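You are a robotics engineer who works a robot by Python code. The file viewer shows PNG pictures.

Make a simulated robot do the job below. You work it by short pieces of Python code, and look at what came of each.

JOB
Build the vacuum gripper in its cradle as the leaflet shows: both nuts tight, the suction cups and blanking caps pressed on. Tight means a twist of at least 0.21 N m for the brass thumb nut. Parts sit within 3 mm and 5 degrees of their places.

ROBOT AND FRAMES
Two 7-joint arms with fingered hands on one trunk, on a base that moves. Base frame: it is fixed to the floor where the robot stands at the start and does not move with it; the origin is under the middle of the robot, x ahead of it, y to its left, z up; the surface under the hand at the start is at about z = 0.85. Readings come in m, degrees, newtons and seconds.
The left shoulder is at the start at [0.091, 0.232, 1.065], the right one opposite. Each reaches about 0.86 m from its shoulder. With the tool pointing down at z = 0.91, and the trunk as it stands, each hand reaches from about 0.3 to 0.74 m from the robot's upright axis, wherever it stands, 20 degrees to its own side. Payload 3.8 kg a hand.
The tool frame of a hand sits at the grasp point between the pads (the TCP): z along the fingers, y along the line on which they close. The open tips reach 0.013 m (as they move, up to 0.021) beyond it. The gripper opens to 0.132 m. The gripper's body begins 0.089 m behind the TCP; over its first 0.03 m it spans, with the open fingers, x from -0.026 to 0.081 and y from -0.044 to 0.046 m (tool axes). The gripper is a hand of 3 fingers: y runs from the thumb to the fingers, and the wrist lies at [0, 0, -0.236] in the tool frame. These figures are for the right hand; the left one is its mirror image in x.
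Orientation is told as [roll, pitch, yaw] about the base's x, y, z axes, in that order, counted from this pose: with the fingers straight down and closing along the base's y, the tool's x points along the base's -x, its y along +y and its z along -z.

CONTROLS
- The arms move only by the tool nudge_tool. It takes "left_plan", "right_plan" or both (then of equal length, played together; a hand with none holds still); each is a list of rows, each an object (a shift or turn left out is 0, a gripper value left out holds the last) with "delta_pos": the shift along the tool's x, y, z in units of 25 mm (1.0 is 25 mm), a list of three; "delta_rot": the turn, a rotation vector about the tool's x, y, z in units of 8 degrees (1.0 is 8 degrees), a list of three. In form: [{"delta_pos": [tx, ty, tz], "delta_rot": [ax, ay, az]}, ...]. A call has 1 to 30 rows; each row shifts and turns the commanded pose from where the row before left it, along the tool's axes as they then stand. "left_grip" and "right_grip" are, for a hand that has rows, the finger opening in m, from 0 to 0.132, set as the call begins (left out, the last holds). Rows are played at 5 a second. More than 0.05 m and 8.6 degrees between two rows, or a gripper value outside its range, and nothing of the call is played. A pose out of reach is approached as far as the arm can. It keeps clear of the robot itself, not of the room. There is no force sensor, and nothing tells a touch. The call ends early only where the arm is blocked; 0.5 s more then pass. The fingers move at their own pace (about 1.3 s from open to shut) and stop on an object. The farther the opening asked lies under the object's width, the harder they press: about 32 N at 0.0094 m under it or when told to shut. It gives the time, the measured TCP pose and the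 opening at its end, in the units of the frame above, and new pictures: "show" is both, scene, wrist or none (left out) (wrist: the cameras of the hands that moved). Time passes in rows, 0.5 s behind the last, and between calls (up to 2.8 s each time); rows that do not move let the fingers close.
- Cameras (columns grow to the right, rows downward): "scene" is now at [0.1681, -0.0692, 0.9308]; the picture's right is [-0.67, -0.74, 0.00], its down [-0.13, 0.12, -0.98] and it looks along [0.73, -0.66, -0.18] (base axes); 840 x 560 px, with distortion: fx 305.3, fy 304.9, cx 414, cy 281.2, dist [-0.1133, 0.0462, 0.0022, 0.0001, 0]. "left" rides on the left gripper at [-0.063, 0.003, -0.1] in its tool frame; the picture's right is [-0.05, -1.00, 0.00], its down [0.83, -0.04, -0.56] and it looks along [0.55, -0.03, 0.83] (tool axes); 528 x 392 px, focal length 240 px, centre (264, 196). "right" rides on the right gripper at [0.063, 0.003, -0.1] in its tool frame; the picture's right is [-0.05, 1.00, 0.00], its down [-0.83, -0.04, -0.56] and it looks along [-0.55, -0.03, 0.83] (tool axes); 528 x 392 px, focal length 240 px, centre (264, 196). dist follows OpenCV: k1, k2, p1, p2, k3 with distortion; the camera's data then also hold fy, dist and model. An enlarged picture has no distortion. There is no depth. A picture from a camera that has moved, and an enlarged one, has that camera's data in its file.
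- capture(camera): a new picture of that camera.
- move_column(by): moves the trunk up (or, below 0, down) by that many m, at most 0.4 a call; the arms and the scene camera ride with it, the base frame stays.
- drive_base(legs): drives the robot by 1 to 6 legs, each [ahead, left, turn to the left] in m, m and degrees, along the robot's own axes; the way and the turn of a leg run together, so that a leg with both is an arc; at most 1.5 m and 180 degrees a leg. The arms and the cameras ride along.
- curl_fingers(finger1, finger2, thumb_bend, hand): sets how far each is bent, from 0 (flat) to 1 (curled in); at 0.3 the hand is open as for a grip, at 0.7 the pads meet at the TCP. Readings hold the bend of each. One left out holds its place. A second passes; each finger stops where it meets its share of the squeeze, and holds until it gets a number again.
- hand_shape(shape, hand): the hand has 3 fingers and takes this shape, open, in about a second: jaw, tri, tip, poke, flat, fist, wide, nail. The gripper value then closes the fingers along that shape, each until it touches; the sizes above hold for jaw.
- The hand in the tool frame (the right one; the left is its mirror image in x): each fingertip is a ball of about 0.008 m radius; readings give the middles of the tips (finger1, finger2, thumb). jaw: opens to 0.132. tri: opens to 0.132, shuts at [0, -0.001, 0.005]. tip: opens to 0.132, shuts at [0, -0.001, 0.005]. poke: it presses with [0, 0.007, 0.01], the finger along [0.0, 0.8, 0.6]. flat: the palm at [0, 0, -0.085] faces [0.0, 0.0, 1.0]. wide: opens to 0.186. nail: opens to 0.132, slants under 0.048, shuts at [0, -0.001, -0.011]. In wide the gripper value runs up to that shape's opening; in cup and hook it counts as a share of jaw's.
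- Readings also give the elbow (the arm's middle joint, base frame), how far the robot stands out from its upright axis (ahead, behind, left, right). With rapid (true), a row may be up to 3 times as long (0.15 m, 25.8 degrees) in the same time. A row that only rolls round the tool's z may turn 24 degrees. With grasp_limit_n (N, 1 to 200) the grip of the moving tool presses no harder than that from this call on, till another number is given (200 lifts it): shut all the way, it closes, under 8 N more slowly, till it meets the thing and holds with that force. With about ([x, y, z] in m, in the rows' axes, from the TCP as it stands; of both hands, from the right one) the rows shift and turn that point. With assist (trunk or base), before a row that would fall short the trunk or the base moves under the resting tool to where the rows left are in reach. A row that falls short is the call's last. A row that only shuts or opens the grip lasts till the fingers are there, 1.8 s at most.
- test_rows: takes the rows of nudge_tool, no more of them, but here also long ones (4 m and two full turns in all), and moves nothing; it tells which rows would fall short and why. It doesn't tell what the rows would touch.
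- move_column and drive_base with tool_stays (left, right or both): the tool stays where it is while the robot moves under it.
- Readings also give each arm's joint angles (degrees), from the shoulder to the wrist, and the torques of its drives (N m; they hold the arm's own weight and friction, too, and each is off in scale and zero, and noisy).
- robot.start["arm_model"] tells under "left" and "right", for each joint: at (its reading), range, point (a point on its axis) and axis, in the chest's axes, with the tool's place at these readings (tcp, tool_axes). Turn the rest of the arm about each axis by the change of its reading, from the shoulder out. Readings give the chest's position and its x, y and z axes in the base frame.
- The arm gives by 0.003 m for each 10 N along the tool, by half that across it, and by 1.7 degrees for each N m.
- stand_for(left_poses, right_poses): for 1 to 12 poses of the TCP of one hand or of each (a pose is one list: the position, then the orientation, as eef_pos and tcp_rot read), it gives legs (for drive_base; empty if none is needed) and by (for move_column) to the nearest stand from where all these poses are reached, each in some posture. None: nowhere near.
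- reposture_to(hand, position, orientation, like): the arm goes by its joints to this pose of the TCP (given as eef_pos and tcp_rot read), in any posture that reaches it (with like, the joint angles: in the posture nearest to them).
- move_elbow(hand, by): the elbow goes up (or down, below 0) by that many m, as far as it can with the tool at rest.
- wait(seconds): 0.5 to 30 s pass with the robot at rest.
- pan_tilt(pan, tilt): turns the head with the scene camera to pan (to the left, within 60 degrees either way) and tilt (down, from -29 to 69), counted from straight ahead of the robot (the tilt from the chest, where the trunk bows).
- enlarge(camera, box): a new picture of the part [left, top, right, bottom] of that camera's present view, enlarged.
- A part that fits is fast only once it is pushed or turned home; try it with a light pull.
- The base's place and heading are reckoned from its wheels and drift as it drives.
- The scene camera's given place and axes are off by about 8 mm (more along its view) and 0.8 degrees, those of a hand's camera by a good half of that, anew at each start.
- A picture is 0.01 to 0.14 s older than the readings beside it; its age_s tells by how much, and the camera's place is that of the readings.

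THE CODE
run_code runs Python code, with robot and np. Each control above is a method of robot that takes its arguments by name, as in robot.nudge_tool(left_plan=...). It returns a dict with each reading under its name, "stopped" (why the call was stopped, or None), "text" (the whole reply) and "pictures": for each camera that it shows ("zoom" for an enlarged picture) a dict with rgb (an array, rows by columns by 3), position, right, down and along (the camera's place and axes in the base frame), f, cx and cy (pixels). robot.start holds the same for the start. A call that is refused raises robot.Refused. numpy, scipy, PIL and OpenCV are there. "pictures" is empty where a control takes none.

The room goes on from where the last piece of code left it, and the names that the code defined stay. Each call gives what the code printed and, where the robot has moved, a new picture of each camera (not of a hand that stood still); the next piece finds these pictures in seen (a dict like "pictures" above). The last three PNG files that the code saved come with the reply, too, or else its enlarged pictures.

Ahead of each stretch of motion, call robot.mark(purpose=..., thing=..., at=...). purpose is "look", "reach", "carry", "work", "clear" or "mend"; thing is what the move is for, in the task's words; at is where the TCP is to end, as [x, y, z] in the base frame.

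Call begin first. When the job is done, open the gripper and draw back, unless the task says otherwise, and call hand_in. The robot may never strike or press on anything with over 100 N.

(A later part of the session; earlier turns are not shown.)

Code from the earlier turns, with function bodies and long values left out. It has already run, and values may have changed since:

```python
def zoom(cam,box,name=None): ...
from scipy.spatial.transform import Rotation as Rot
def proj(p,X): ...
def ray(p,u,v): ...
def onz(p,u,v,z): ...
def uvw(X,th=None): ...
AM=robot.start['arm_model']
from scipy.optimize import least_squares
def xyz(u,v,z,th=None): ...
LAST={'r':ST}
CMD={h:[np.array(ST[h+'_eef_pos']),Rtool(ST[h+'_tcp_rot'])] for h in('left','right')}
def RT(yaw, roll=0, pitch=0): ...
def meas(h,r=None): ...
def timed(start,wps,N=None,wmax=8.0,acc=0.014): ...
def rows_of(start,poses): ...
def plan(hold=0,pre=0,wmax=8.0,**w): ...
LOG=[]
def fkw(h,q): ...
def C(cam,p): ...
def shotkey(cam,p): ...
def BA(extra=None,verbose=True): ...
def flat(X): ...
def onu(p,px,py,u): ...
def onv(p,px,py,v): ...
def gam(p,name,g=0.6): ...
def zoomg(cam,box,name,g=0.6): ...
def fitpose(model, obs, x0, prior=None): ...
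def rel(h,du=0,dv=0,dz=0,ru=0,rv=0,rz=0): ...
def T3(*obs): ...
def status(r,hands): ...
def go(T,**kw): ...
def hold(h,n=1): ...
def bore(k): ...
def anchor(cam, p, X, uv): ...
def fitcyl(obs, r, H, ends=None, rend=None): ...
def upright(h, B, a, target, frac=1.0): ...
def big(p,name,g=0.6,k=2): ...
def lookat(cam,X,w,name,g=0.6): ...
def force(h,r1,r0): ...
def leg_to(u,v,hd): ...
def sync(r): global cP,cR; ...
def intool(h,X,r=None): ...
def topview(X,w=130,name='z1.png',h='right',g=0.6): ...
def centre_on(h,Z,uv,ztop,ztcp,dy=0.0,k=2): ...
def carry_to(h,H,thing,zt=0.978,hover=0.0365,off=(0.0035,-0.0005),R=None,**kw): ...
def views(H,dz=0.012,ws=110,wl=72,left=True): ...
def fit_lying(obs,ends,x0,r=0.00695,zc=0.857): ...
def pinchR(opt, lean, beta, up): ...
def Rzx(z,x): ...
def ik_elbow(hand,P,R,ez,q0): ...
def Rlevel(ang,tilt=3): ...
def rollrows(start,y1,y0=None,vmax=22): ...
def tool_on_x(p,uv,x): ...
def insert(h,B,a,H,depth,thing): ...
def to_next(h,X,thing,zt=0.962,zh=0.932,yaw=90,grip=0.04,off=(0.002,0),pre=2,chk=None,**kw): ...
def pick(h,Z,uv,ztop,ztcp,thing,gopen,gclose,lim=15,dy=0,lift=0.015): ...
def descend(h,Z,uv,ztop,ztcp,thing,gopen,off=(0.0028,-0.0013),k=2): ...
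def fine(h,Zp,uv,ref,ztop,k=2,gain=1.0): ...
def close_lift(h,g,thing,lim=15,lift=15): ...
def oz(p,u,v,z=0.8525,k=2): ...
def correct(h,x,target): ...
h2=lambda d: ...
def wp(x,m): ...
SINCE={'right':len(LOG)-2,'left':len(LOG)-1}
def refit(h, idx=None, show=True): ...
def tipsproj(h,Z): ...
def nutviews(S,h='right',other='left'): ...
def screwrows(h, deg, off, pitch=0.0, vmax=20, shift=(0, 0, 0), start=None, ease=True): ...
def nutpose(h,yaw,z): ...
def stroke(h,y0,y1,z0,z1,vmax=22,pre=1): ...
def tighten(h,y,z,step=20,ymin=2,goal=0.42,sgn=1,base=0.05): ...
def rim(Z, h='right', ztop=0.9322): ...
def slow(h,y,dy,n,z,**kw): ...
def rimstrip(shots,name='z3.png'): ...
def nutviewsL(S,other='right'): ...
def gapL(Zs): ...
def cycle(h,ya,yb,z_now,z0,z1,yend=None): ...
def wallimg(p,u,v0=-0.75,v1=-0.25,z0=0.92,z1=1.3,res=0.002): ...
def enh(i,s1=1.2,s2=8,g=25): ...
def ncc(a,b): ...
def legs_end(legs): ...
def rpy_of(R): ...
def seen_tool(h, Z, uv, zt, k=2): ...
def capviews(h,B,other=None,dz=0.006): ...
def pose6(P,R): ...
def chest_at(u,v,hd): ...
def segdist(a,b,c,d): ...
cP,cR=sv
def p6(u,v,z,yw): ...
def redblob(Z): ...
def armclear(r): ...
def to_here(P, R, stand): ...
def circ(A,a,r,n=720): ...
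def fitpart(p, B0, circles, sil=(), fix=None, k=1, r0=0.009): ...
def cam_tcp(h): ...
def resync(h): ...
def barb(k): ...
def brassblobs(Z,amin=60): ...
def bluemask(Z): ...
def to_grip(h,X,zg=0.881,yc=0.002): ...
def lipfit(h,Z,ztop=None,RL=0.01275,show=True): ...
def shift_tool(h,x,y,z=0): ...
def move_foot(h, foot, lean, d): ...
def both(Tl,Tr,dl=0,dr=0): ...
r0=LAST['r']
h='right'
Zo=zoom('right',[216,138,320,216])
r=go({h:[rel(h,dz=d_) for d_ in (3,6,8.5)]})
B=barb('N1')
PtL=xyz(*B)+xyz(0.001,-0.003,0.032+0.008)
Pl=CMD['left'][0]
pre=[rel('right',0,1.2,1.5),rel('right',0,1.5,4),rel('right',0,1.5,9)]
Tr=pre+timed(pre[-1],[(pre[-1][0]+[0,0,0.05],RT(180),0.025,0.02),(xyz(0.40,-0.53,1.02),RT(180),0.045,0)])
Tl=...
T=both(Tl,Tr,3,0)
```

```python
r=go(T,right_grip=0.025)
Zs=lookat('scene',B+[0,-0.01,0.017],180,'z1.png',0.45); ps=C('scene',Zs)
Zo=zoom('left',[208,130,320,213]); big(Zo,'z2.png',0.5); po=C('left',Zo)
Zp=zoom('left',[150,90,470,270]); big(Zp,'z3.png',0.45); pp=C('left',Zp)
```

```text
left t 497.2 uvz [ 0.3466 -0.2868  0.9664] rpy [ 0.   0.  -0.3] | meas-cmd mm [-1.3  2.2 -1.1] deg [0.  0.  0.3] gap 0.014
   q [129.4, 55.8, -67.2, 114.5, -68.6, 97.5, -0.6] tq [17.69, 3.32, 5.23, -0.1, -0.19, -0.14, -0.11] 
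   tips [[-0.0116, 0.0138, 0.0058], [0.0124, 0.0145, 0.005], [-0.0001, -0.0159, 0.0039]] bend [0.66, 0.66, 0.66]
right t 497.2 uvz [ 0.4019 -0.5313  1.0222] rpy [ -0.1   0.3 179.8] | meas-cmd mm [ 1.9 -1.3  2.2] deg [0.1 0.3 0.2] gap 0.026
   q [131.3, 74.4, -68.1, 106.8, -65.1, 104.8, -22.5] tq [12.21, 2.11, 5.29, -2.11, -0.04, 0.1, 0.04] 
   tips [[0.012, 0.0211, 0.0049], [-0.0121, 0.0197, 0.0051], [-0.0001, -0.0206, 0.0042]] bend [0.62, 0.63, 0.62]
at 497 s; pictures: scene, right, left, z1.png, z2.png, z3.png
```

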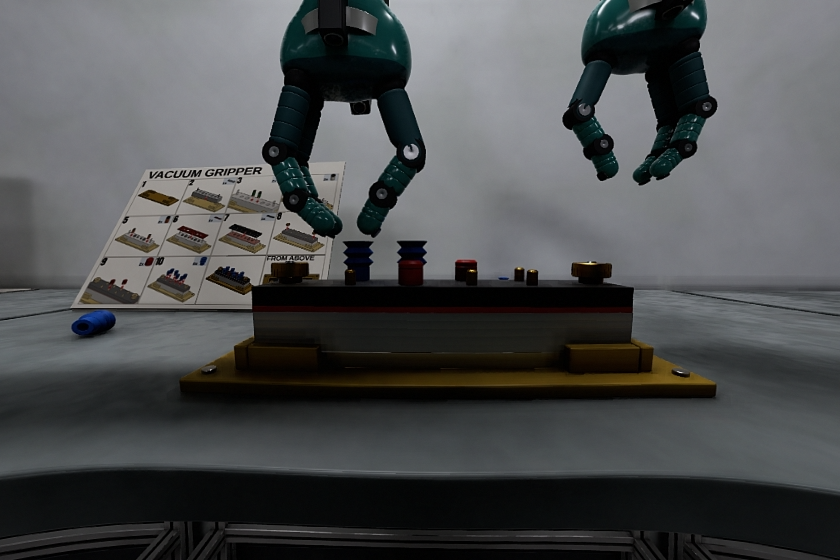

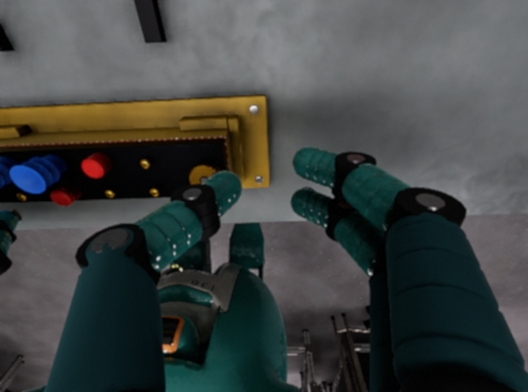

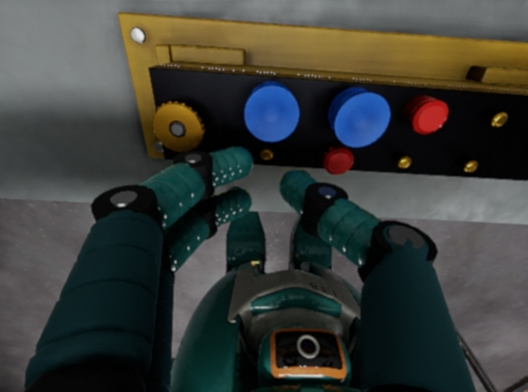

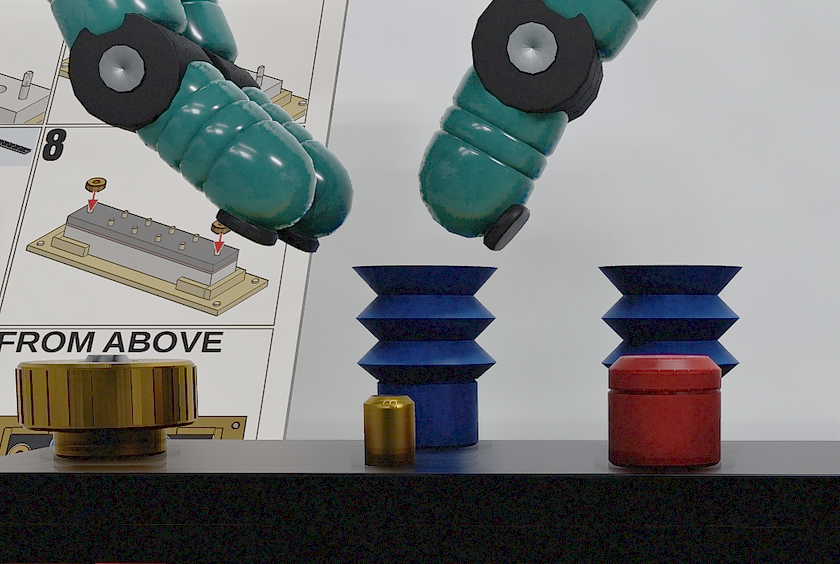

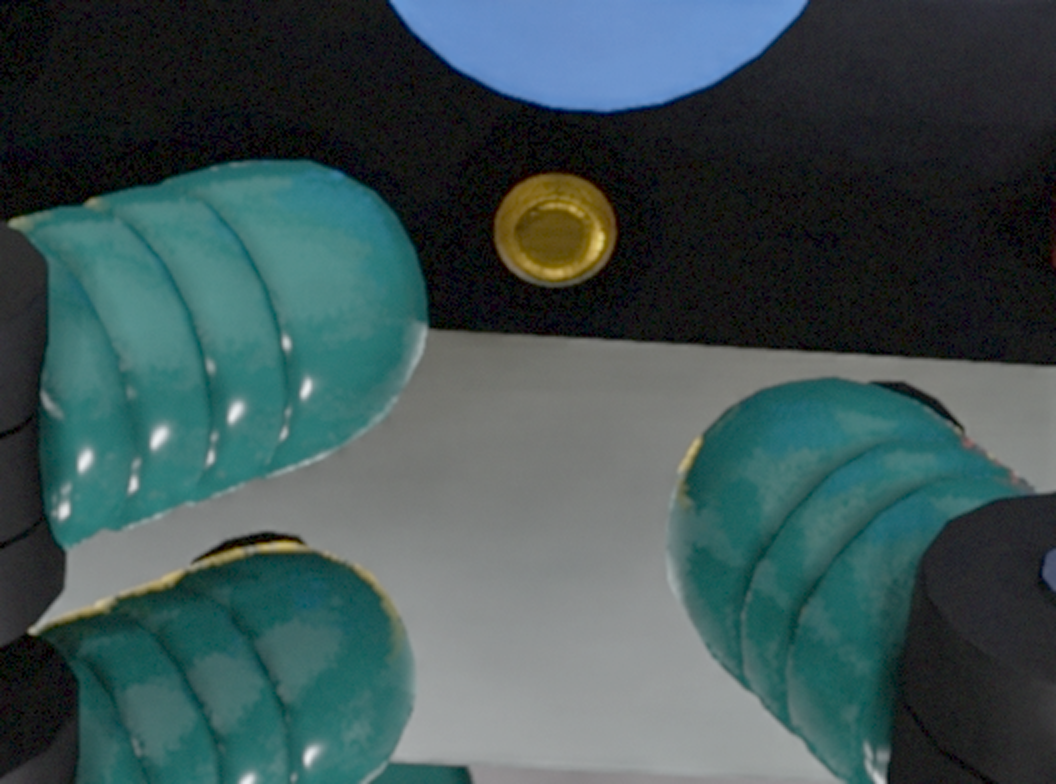

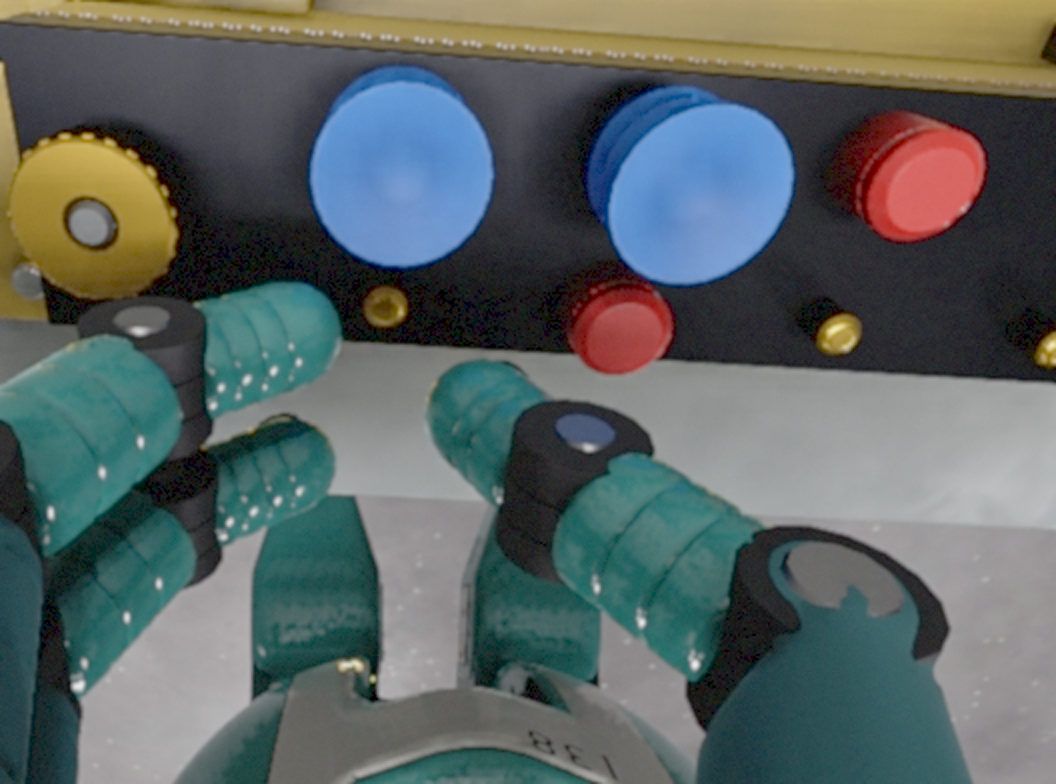

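```python
Zk=zoom('scene',[50,295,140,355]); gam(Zk,'z1.png',0.45); pk=C('scene',Zk)
print(uvw(onz(pk,400,270,0.862)))
for r_,c_ in LOG[-6:]: print(r_['t'],uvw(r_['left_eef_pos']),r_['left_finger_gap'],r_['left_fingertips'])
```

```text
[0.4444 0.0333 0.862 ]
488.2 [0.4339 0.0842 0.9124] 0.0304 [[-0.0119, 0.0228, 0.0044], [0.0122, 0.0224, 0.0052], [0.0, -0.024, 0.0038]]
489.3 [0.4309 0.0872 0.881 ] 0.0358 [[-0.0117, 0.0261, 0.005], [0.0121, 0.026, 0.0053], [0.0, -0.0275, 0.0036]]
490.9 [0.4313 0.084  0.8824] 0.018 [[-0.0116, 0.0169, 0.0048], [0.012, 0.0157, 0.0046], [0.0006, -0.0163, 0.0043]]
492.2 [0.4312 0.084  0.8826] 0.0175 [[-0.0116, 0.0169, 0.0048], [0.012, 0.0157, 0.0046], [0.0006, -0.0163, 0.0043]]
493.0 [0.4316 0.0851 0.882 ] 0.0175 [[-0.0116, 0.0169, 0.0048], [0.012, 0.0157, 0.0046], [0.0006, -0.0163, 0.0043]]
497.2 [ 0.3466 -0.2868  0.9664] 0.014 [[-0.0116, 0.0138, 0.0058], [0.0124, 0.0145, 0.005], [-0.0001, -0.0159, 0.0039]]
at 497 s; pictures: z1.png
```

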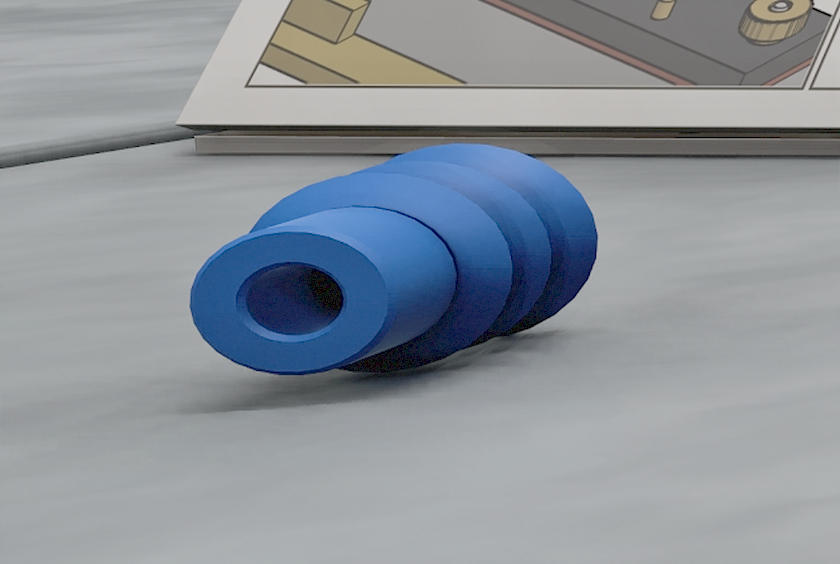

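```python
def fitlying(p,X0,az0,circles,k=1,z=0.8495+0.0125):
    def ax(x): a=xyz(np.cos(x[2])*np.cos(x[3]),np.sin(x[2])*np.cos(x[3]),np.sin(x[3])); return xyz(x[0],x[1],x[4]),a
    def f(x):
        A,a=ax(x); res=[]
        for hgt,rad,pts in circles:
            e1=np.cross(a,[0,0,1]);e1/=np.linalg.norm(e1);e2=np.cross(a,e1);t=np.linspace(0,2*np.pi,720)[:,None]
            c=proj(p,A+a*hgt+rad*(np.cos(t)*e1+np.sin(t)*e2))*k
            for uv in pts:
                d=np.linalg.norm(c-uv,axis=1); i=min(d.argmin(),len(c)-2); t_=c[i+1]-c[i]; t_/=np.linalg.norm(t_); e=np.array(uv)-c[i]; res.append(t_[0]*e[1]-t_[1]*e[0])
        return np.r_[res,(x[4]-z)/0.0005,x[3]/0.01]
    o=least_squares(f,[X0[0],X0[1],np.radians(az0),0,z],x_scale=[.001,.001,.03,.03,.001]); A,a=ax(o.x)
    print('foot',uvw(A),'azimuth foot->lip',np.degrees(o.x[2:4]).round(1),'mid',uvw(A+a*0.0165),'res',o.fun.round(1)); return A,a
Ak,ak=fitlying(pk,uvw(onz(pk,290,303,0.862)),25,[(0,0.0088,[(191,300),(388,303),(290,231),(290,375),(215,255),(360,355)]),(0.0152,0.0125,[(512,275),(380,172),(470,205),(480,335),(290,195)]),(0.0232,0.0125,[(551,255),(500,185)]),(0.033,0.013,[(597,240),(470,143),(560,175),(570,300)])])
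print(uvw(cP), uvw(fkw('left',np.array(LAST['r']['left_joint angles']))[2][1]))
```

```text
foot [0.4336 0.0343 0.8606] azimuth foot->lip [23.1  0.4] mid [0.4488 0.0408 0.8607] res [ 2.2  3.   0.7  0.6  0.2 -0.3 -2.  -2.4  1.9 -0.4 -0.6 -2.8  1.2  1.  -0.7  1.8  0.9 -2.7  0.7]
[-0.0117 -0.3508  1.0425] [ 0.0323 -0.1171  1.0526]
at 497 s; pictures: none, as the robot has not moved
```

```python
def RH(az,phi,roll=0):
    a=xyz(np.cos(np.radians(az)),np.sin(np.radians(az)),0); y=np.cross([0,0,1],a); z=-(np.cos(np.radians(phi))*np.array([0,0,1.])+np.sin(np.radians(phi))*a)
    return np.array([np.cross(y,z),y,z]).T@Rot.from_euler('z',roll,degrees=True).as_matrix()
print(np.abs(RH(0,0)-RT(0)).max())
Gp=Ak+ak*0.0205; Gp[2]=0.862; Rp=RH(23,6); Pp=Gp-Rp[:,2]*0.0043
Pl=CMD['left'][0]
Th=plan(left=[(Pl+[0,0,0.03],RT(0),0.025,0.02),(xyz(0.42,-0.06,0.975),RH(18,4),0.045,0.05),(Pp+[0,0,0.04],Rp,0.035,0)])['left']; print(len(Th))
for spot,az in (((0.49,0.03),23),((0.50,0.0),10),((0.50,0.05),5),((0.47,0.06),30)):
    S=xyz(spot[0],spot[1],0.872)
    rows=Th+[(Pp,Rp),(Pp+[0,0,0.05],RH(23,0)),(S+[0,0,0.05],RH(az,-40)),(S+[0,0,0.03],RH(az,-75)),(S,RH(az,-75))]
    t=robot.test_rows(left_plan=rows_of(CMD['left'],rows))['text']; print(spot,az,t.split('\n')[0])
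    for ez in (0.95,1.05,1.15):
        e,q=ik_elbow('left',S,RH(az,-75),ez,np.array([100,90,-60,120,-60,40,-40.])); print('   ',ez,round(e,2),q.round(0),uvw(fkw('left',q)[2][3]).round(3))
```

```text
0.0
13
(0.49, 0.03) 23 left hand would fall short: row 17, 18 (row 17: joint 5 at its end (1 is at the shoulder); short by 0.004 m and 8.0 degrees; another posture of the arm reaches the last pose; with assist the robot looks for a place from which the rows are in reach)
    0.95 5.04 [  67.   94.  -48.  138. -164.   84.   10.] [0.14  0.191 1.052]
    1.05 4.93 [  72.   95.  -53.  138. -164.   83.   11.] [0.143 0.189 1.06 ]
    1.15 5.0 [  78.   96.  -60.  138. -164.   84.   13.] [0.146 0.188 1.067]
(0.5, 0.0) 10 left hand would fall short: row 17, 18 (row 17: joint 5 at its end (1 is at the shoulder); short by 0.005 m and 9.0 degrees; another posture of the arm reaches the last pose; with assist the robot looks for a place from which the rows are in reach)
    0.95 2.56 [  62.  -23.   60.  137. -164.   74. -139.] [ 0.152 -0.256  0.774]
    1.05 3.32 [  63.  -23.   61.  137. -164.   75. -139.] [ 0.156 -0.257  0.776]
    1.15 4.97 [  27.   69.    3.  135. -164.   65.  -29.] [0.07  0.184 0.904]
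(0.5, 0.05) 5 left hand would fall short: row 17, 18 (row 17: joint 5 at its end (1 is at the shoulder); short by 0.007 m and 11.0 degrees; another posture of the arm reaches the last pose; with assist the robot looks for a place from which the rows are in reach)
    0.95 6.28 [ 162.  131. -147.  132. -164.   35.  -15.] [0.    0.203 1.047]
    1.05 6.2 [ 162.  131. -147.  132. -164.   36.  -15.] [0.003 0.203 1.05 ]
    1.15 6.28 [ 162.  130. -147.  132. -164.   36.  -14.] [0.006 0.204 1.054]
(0.47, 0.06) 30 left hand would fall short: row 17, 18 (row 17: joint 4, 5 at its end (1 is at the shoulder); short by 0.004 m and 7.0 degrees; another posture of the arm reaches the last pose; with assist the robot looks for a place from which the rows are in reach)
    0.95 4.7 [  75.   97.  -59.  139. -164.   90.   16.] [0.14  0.19  1.068]
    1.05 4.55 [  81.   97.  -66.  140. -164.   90.   18.] [0.144 0.188 1.075]
    1.15 3.24 [ 144.   77. -147.  137. -164.   94.   51.] [0.235 0.105 1.172]
at 497 s; pictures: scene
```

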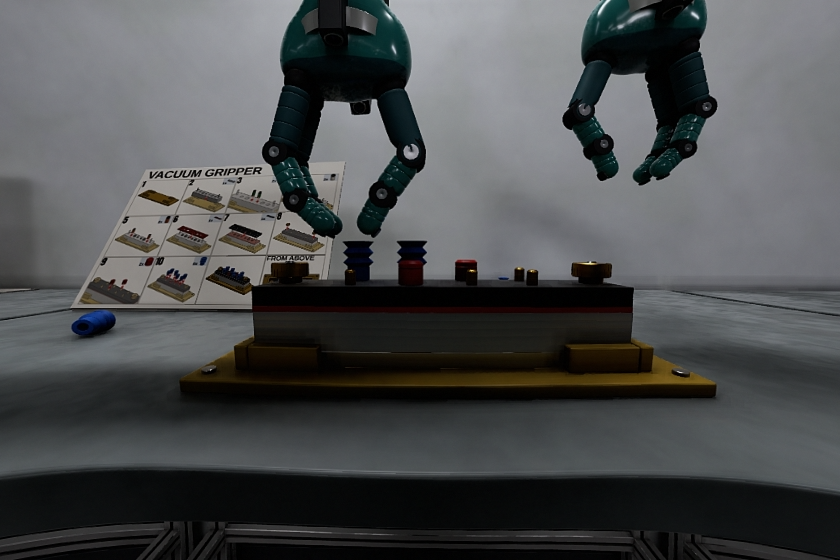

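```python
def chain(h,rows,q0):
    # follow rows by least joint change (rough stand-in for the robot's own solver)
    q=np.array(q0,float); rng=np.array(AM[h]['range']); out=[]
    for P,R in rows:
        def f(x):
            p,T_,pts=fkw(h,x); return np.r_[(p-P)*1000,Rot.from_matrix(T_@R.T).as_rotvec()*300,(x-q)*0.02]
        o=least_squares(f,np.clip(q,rng[:,0]+.5,rng[:,1]-.5),bounds=(rng[:,0],rng[:,1]),x_scale=10,max_nfev=30); q=o.x; out.append((np.linalg.norm(o.fun[:6]),q.copy()))
    return out
for spot in ((0.45,0.0),(0.49,0.02),(0.45,-0.08)):
  for az in (-15,-30,-45,-60,-80):
    S=xyz(spot[0],spot[1],0.872)
    mid=timed((Pp,Rp),[(Pp+[0,0,0.04],RH(20,0),0.02,0.02),(S+[0,0,0.05],RH((az+23)/2,-38),0.04,0.02),(S+[0,0,0.03],RH(az,-75),0.04,0.01),(S,RH(az,-75),0.02,0)])
    rows=Th[3::3]+[Th[-1],(Pp,Rp)]+mid[1::2]+[mid[-1]]
    t=robot.test_rows(left_plan=rows_of(CMD['left'],rows))['text']
    c=chain('left',rows,LAST['r']['left_joint angles']); q=c[-1][1]
    print(spot,az,len(mid),t.split('\n')[0][:110],'| mine',round(max(a for a,_ in c),1),q.round(0),uvw(fkw('left',q)[2][3]).round(2))
```

```text
(0.45, 0.0) -15 16 left hand would fall short: row 13, 14, 15 (row 13: joint 3, 5 at its end (1 is at the shoulder); short by 0.0 | mine 30.5 [ 156.  139. -147.  135. -164.   15.  -30.] [-0.04  0.19  1.03]
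(0.45, 0.0) -30 17 every row is in reach | mine 0.0 [ 144.  125. -147.  124. -114.  -15.  -79.] [0.01 0.2  1.09]
(0.45, 0.0) -45 18 left hand would fall short: row 14, 15, 16 (row 14: joint 3, 7 at its end (1 is at the shoulder); short by 0.0 | mine 33.3 [ 160.  135. -147.  116.  -25.   28. -172.] [-0.02  0.2   1.04]
(0.45, 0.0) -60 19 left hand would fall short: row 14, 15, 16 (row 14: joint 3, 7 at its end (1 is at the shoulder); short by 0.0 | mine 59.6 [ 165.  133. -147.  109.  -27.   46. -172.] [-0.    0.2   1.04]
(0.45, 0.0) -80 21 left hand would fall short: row 14, 15, 16, 17 (row 14: joint 7 at its end (1 is at the shoulder); short by 0. | mine 107.4 [ 170.  130. -147.  104.  -28.   63. -172.] [0.02 0.2  1.05]
(0.49, 0.02) -15 16 left hand would fall short: row 13, 14, 15 (row 13: joint 3, 5 at its end (1 is at the shoulder); short by 0.0 | mine 38.6 [ 157.  131. -147.  127. -164.   11.  -24.] [-0.01  0.2   1.05]
(0.49, 0.02) -30 17 every row is in reach | mine 0.0 [  97.  113. -104.  117. -105.  -25.  -77.] [0.07 0.2  1.12]
(0.49, 0.02) -45 18 left hand would fall short: row 14, 15, 16 (row 14: joint 3, 7 at its end (1 is at the shoulder); short by 0.0 | mine 52.4 [ 160.  128. -147.  111.  -21.   28. -172.] [0.01 0.2  1.06]
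(0.49, 0.02) -60 19 left hand would fall short: row 14, 15, 16 (row 14: joint 7 at its end (1 is at the shoulder); short by 0.005  | mine 82.1 [ 165.  126. -147.  104.  -23.   44. -172.] [0.02 0.2  1.06]
(0.49, 0.02) -80 21 every row is in reach | mine 0.0 [  53.   63.    5.   60.  -52.   97. -172.] [0.17 0.15 0.9 ]
(0.45, -0.08) -15 16 left hand would fall short: row 12, 13, 14, 15 (row 12: joint 4 at its end (1 is at the shoulder); short by 0. | mine 9.2 [  15.   60.    6.  142. -164.   44.  -45.] [0.01 0.17 0.86]
(0.45, -0.08) -30 17 left hand would fall short: row 13, 14, 15 (row 13: joint 4, 5 at its end (1 is at the shoulder); short by 0.0 | mine 41.3 [ 154.  128. -147.  135. -164.    6.  -27.] [0.   0.2  1.07]
(0.45, -0.08) -45 18 every row is in reach | mine 0.1 [ 118.  110. -123.  124. -119.  -23.  -72.] [0.08 0.2  1.12]
(0.45, -0.08) -60 19 left hand would fall short: row 14, 15, 16 (row 14: joint 7 at its end (1 is at the shoulder); short by 0.003  | mine 62.2 [ 160.  124. -147.  121.  -22.   29. -172.] [0.03 0.2  1.08]
(0.45, -0.08) -80 21 every row is in reach | mine 0.2 [  39.   74.   -7.   91.  -34.   68. -172.] [0.11 0.18 0.93]
at 497 s; pictures: scene
```

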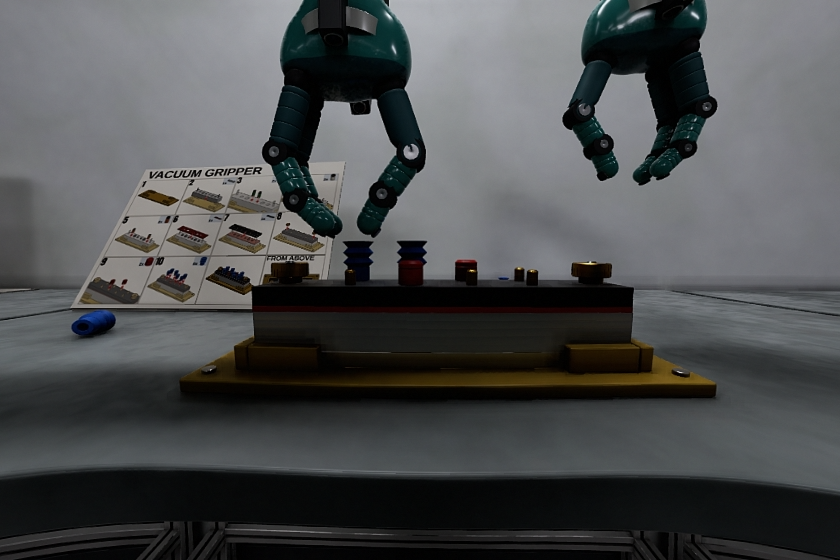

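```python
robot.mark(purpose='mend',thing='pick up the fallen third suction cup',at=Pp.tolist())
SINCE['left']=len(LOG)-1
Th=plan(left=[(Pl+[0,0,0.03],RT(0),0.025,0.02),(xyz(0.42,-0.06,0.975),RH(18,4),0.045,0.05),(Pp-Rp[:,2]*0.035,Rp,0.035,0)])
r=go(Th,left_grip=0.040,grasp_limit_n=200); refit('left')
Zo=zoom('left',[200,110,330,207]); big(Zo,'z1.png',0.5); po=C('left',Zo)
print([proj(po,Ak+ak*s_).round(0)*2 for s_ in (0,0.0152,0.033)])
```

```text
left t 500.3 uvz [0.4555 0.0431 0.9017] rpy [ 0.   5.8 22.8] | meas-cmd mm [-0.8 -0.8  0.6] deg [-0.  -0.2  0.2] gap 0.0401
   q [111.8, 89.6, -73.6, 89.6, -74.0, 97.1, -40.7] tq [15.09, 4.05, 5.96, 0.61, -0.19, 0.12, -0.03] 
   tips [[-0.0127, 0.0273, 0.0048], [0.0118, 0.0278, 0.0049], [0.0001, -0.0284, 0.0036]] bend [0.58, 0.58, 0.58]
refit left [-0.2  0.5  0.1] [ 0.08 -0.12 -0.25] rms 1.12
[array([496., 552.]), array([504., 394.]), array([516., 182.])]
at 500 s; pictures: scene, left, z1.png
```

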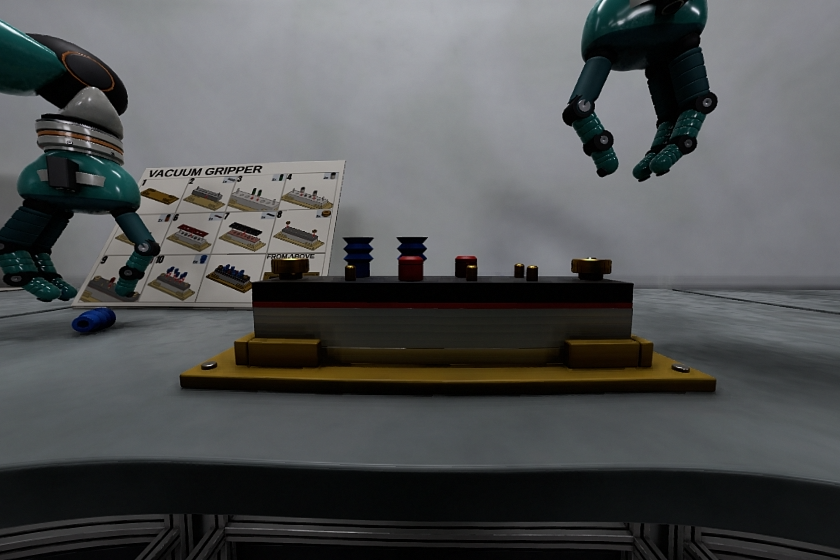

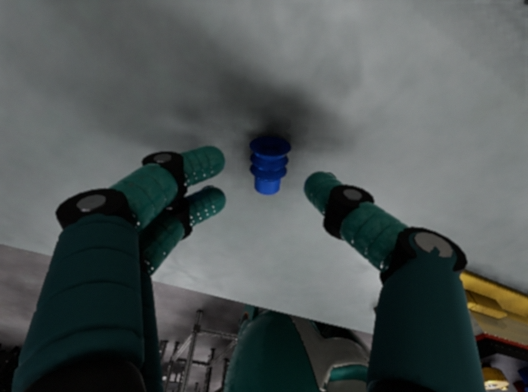

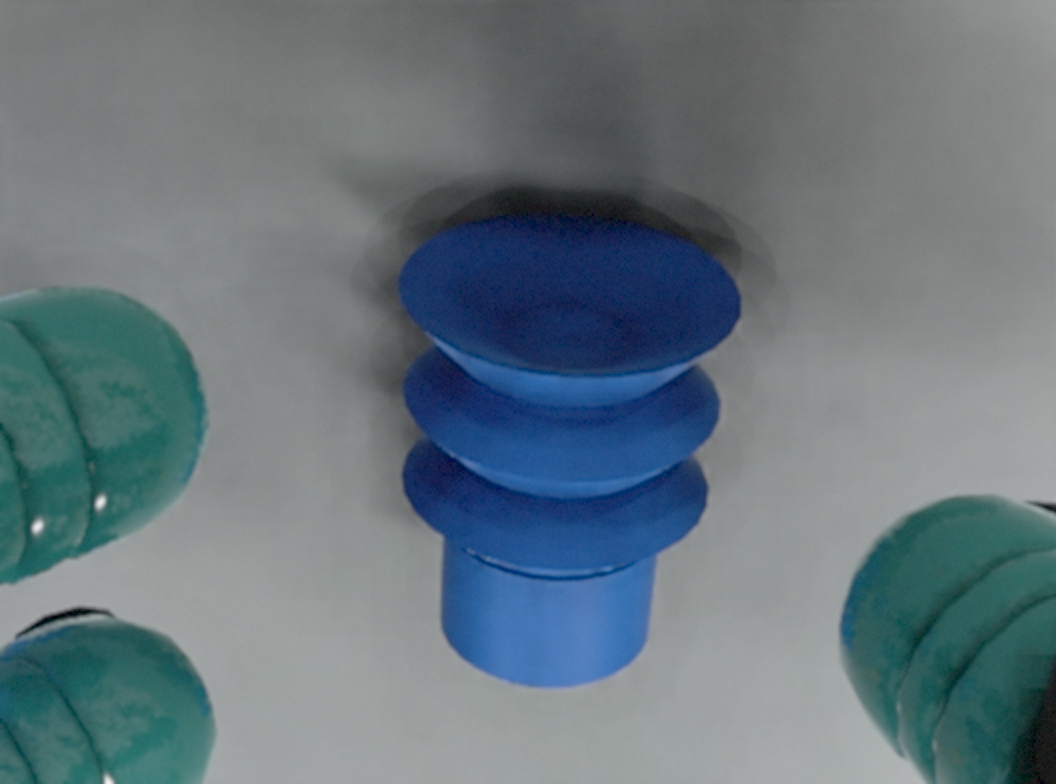

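```python
Ak,ak=fitlying(po,uvw(onz(po,546/2,620/2,0.862)),21,[(0.033,0.013,[(399,285),(741,303),(570,214),(565,374),(450,228),(690,362)]),(0.0232,0.0125,[(403,388),(720,408),(560,482)]),(0.0152,0.0125,[(402,477),(708,490),(555,571)]),(0.0003,0.009,[(545,687),(442,615),(649,625),(480,668),(615,672)])],k=2)
az=np.degrees(np.arctan2(*uvw(ak)[[1,0]])); Rp=RH(az,6); Gp=Ak+ak*0.0205; Gp[2]=0.8625; Pp=Gp-Rp[:,2]*0.0043
Pm,Rm=meas('left'); Pc=Pp+(CMD['left'][0]-Pm)*0.5; print(az,uvw(Pp))
r0=LAST['r']
r=go(plan(left=[(Pc-Rp[:,2]*0.02,Rp,0.012,0.005),(Pc,Rp,0.006,0)])); print(force('left',r,r0))
Zo=zoom('left',[190,130,340,241]); big(Zo,'z1.png',0.5); po=C('left',Zo)
Zk=zoom('scene',[20,270,160,363]); gam(Zk,'z2.png',0.45)
print(tipsproj('left',Zo))
```

```text
foot [0.427  0.0264 0.8585] azimuth foot->lip [23.2  0.6] mid [0.4422 0.0329 0.8586] res [ 1.7  0.3 -4.9 -0.4 -1.2  3.9  2.6  1.2 -3.   1.9  0.8  0.  -1.8  0.1  1.7 -3.1 -2.6 -7.1  1.1]
23.193177714743047 [0.4463 0.0346 0.8668]
left t 501.9 uvz [0.4477 0.0338 0.8665] rpy [ 0.1  5.8 23.3] | meas-cmd mm [ 1.1 -1.4 -0. ] deg [-0.1 -0.2 -0.1] gap 0.0401
   q [108.0, 90.0, -74.2, 93.8, -74.9, 92.2, -38.0] tq [14.74, 5.65, 5.62, 0.43, -0.09, 0.08, -0.13] 
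   tips [[-0.0127, 0.0273, 0.0048], [0.0118, 0.0278, 0.0049], [0.0001, -0.0284, 0.0036]] bend [0.58, 0.58, 0.58]
[-0.3  0.4 -0.1]
[array([145., 200.]), array([160., 495.]), array([923., 409.])]
at 502 s; pictures: scene, left, z1.png, z2.png
```

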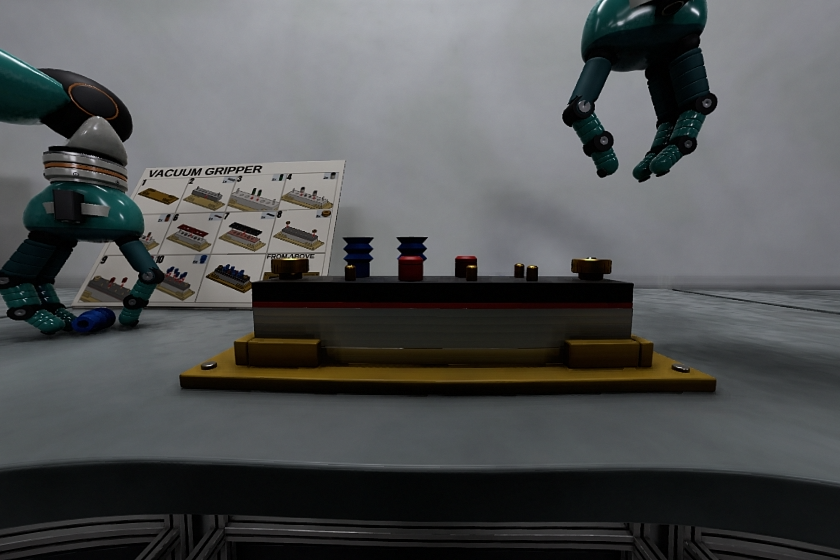

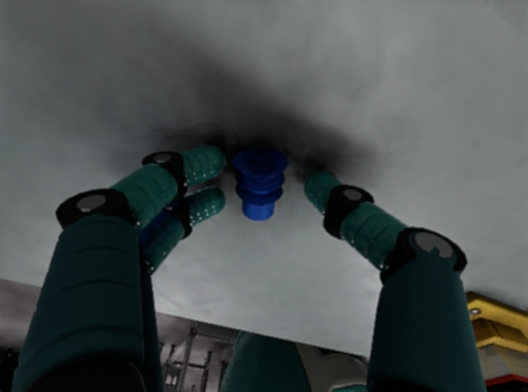

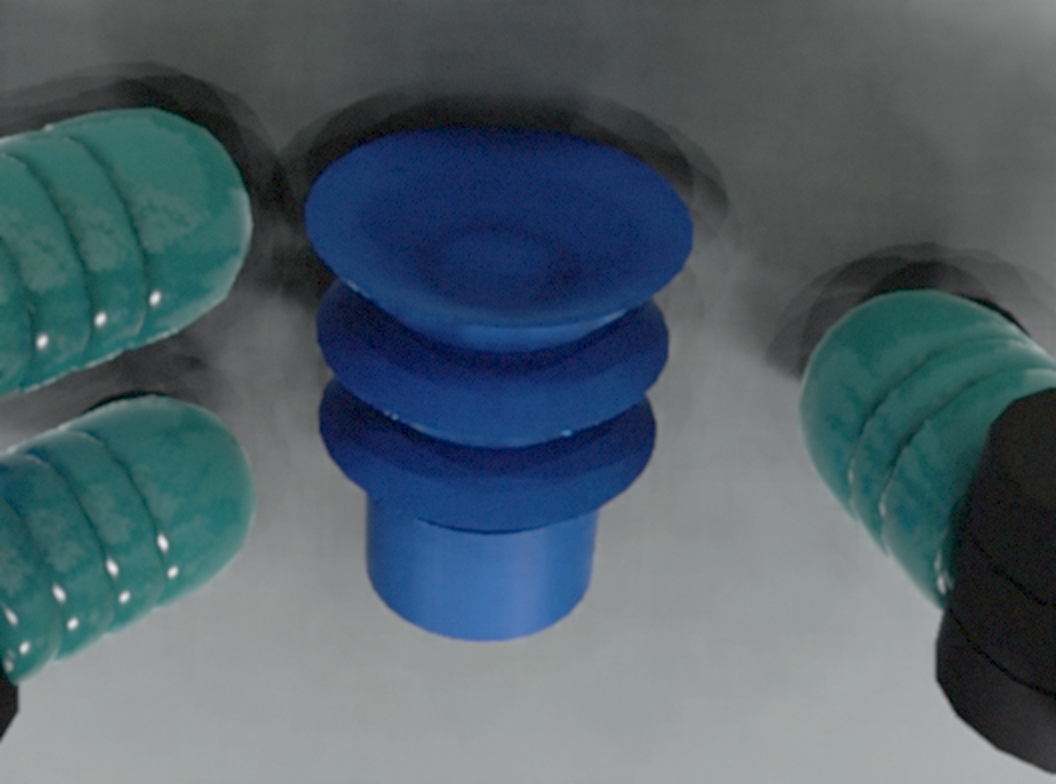

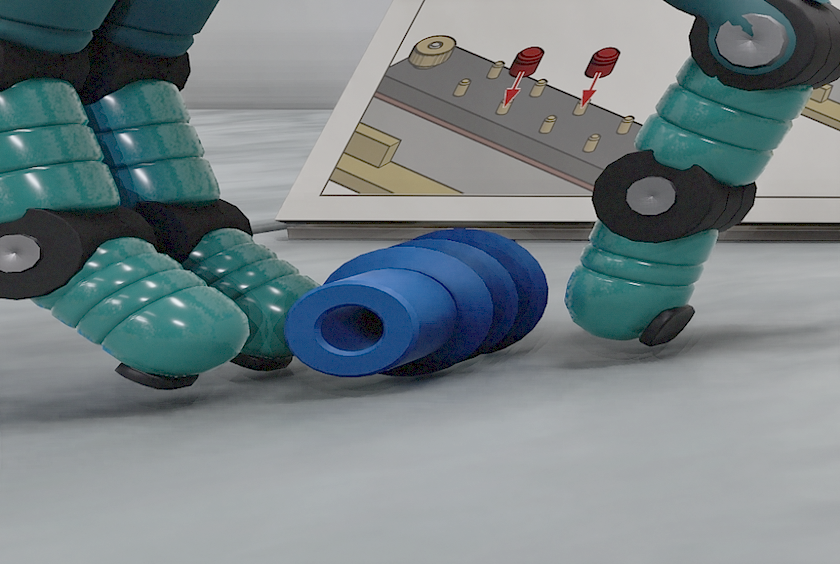

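```python
pk=C('scene',Zk); P,R=meas('left')
SC=0.98
def cupc(lip=(),r2=(),r1=(),foot=()): return [(0.033*SC,0.013*SC,lip),(0.0232*SC,0.0125*SC,r2),(0.0152*SC,0.0125*SC,r1),(0.0003,0.009*SC,foot)]
A_,a_=fitlying(po,uvw(Ak),23,cupc([(305,215),(692,232),(495,127),(500,324),(360,147),(640,304)],[(317,325),(668,340),(495,445)],[(320,415),(655,430),(490,531)],[(480,640),(367,560),(592,570),(410,620),(555,622)]),k=2)
print('tool frame: foot',(R.T@(A_-P)*1000).round(1),'lip',(R.T@(A_+a_*0.0323-P)*1000).round(1))
def ray_at(p,uv,X):  # point of the ray nearest (in plan) to X
    d=ray(p,*uv); o=p['position']; t=((X-o)[:2]@d[:2])/(d[:2]@d[:2]); return o+d*t
tips=[P+R@np.array(t) for t in LAST['r']['left_fingertips']]
print('foot centre z',ray_at(pk,(352,328),A_)[2],'thumb z',ray_at(pk,(622,291),tips[2])[2],'neck finger z',ray_at(pk,(180,330),tips[1])[2],'model',[t[2].round(4) for t in tips])
```

```text
foot [0.4293 0.0294 0.862 ] azimuth foot->lip [23.3  1. ] mid [0.4445 0.0359 0.8623] res [ 3.7  1.9 -6.  -3.7  0.6  3.   2.3  2.1  2.   1.   1.  -0.2 -2.1  1.1  1.4 -2.7 -1.4  0.   1.8]
tool frame: foot [18.1  3.2  6.3] lip [-14.    3.2   2.5]
foot centre z 0.8620971154083559 thumb z 0.8626266497098062 neck finger z 0.8628288519816607 model [np.float64(0.8605), np.float64(0.8629), np.float64(0.8629)]
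at 502 s; pictures: none, as the robot has not moved
```

```python
h='left'
r=go({h:[shift_tool(h,-2,2.7,0.4)]*5},left_grip=0.008,grasp_limit_n=7); print(force('left',r,r0))
Zo=zoom('left',[190,130,340,241]); big(Zo,'z1.png',0.5); po=C('left',Zo)
Zk=zoom('scene',[20,270,160,363]); gam(Zk,'z2.png',0.45)
```

```text
left t 503.1 uvz [0.4486 0.0372 0.867 ] rpy [ 0.1  5.8 23.3] | meas-cmd mm [ 1.3 -1.3  1.1] deg [-0.1 -0.2 -0.1] gap 0.019
   q [107.8, 90.1, -74.2, 93.3, -74.9, 92.2, -38.7] tq [14.75, 5.39, 5.54, 0.13, -0.11, 0.08, -0.09] 
   tips [[-0.012, 0.0188, 0.0049], [0.0114, 0.0182, 0.0054], [-0.0007, -0.0169, 0.0032]] bend [0.63, 0.64, 0.65]
[-0.1  0.5 -0.3]
at 503 s; pictures: scene, left, z1.png, z2.png
```

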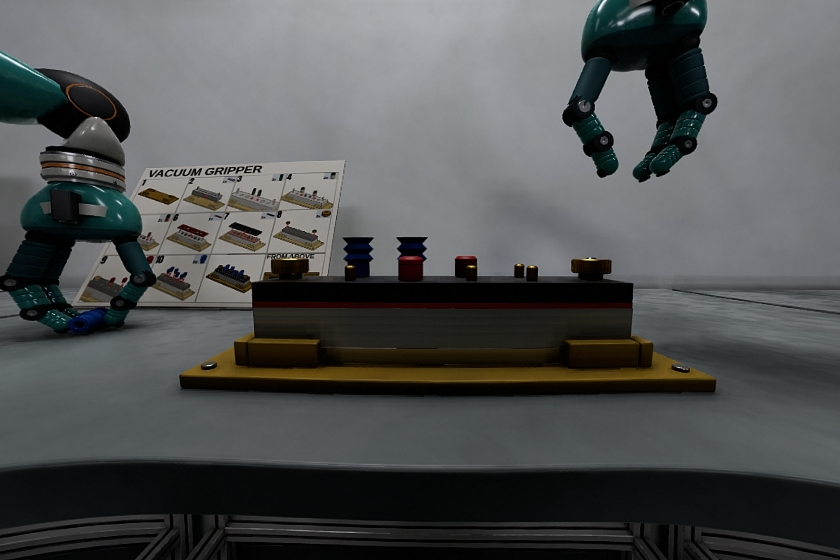

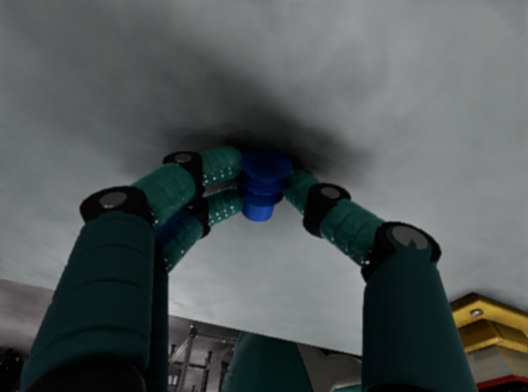

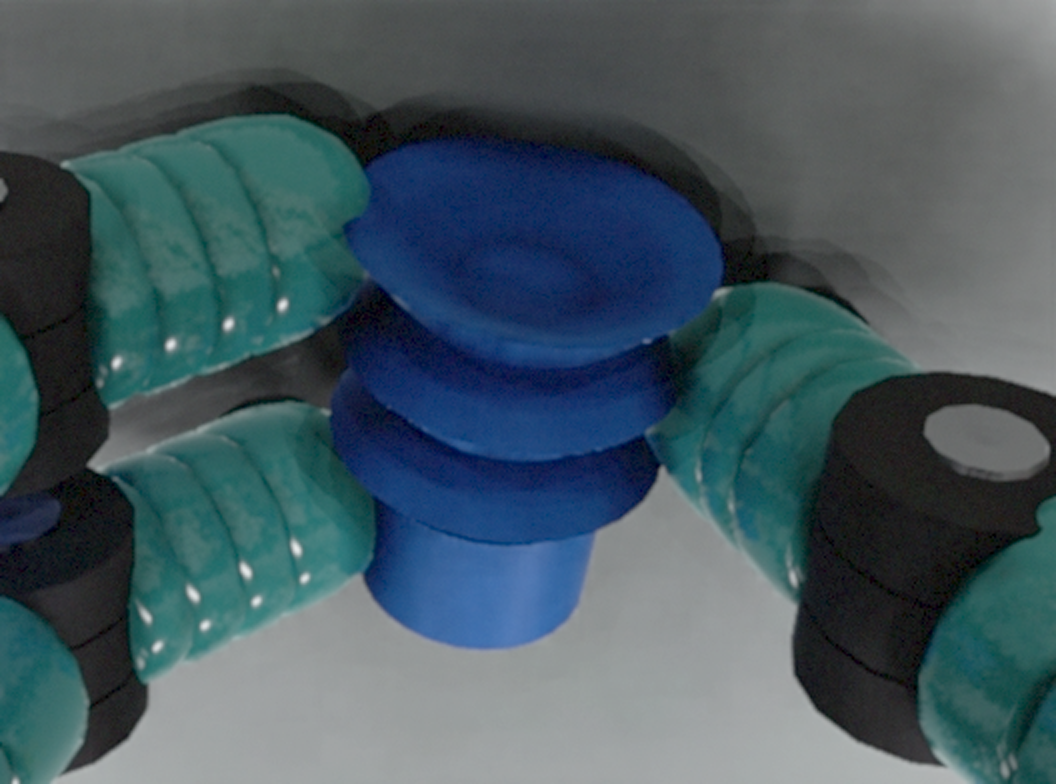

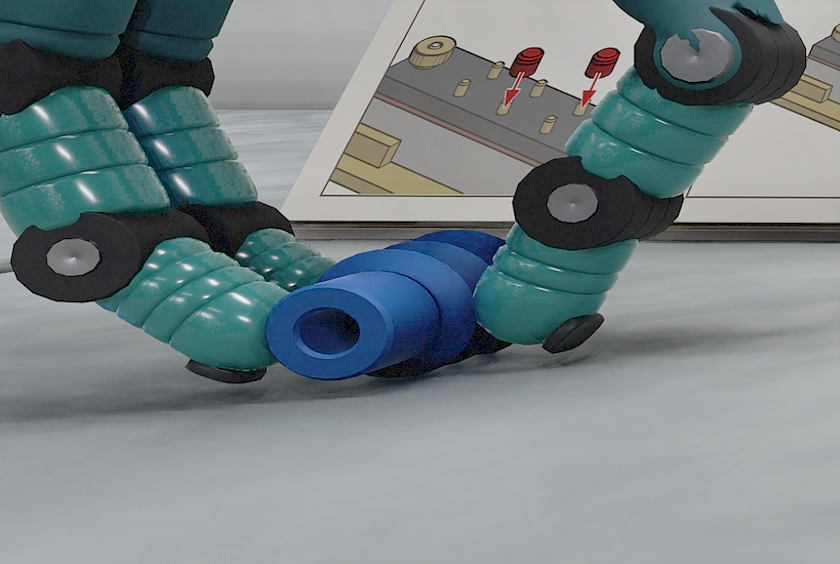

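```python
r=go({h:[rel(h,dz=d_) for d_ in (3,8,15,22)]})
Zo=zoom('left',[190,130,340,241]); big(Zo,'z1.png',0.5); po=C('left',Zo)
Zk=zoom('scene',[20,250,160,343]); gam(Zk,'z2.png',0.45)
```

```text
left t 504.2 uvz [0.4482 0.0381 0.8883] rpy [-0.   5.8 23.3] | meas-cmd mm [ 0.9 -0.5  0.4] deg [ 0.  -0.2 -0.1] gap 0.019
   q [109.7, 90.3, -72.9, 92.6, -74.2, 95.4, -38.6] tq [14.98, 4.95, 5.86, 0.27, -0.1, 0.07, -0.13] 
   tips [[-0.012, 0.0188, 0.0049], [0.0114, 0.0182, 0.0054], [-0.0007, -0.0169, 0.0032]] bend [0.63, 0.64, 0.65]
at 504 s; pictures: scene, left, z1.png, z2.png
```

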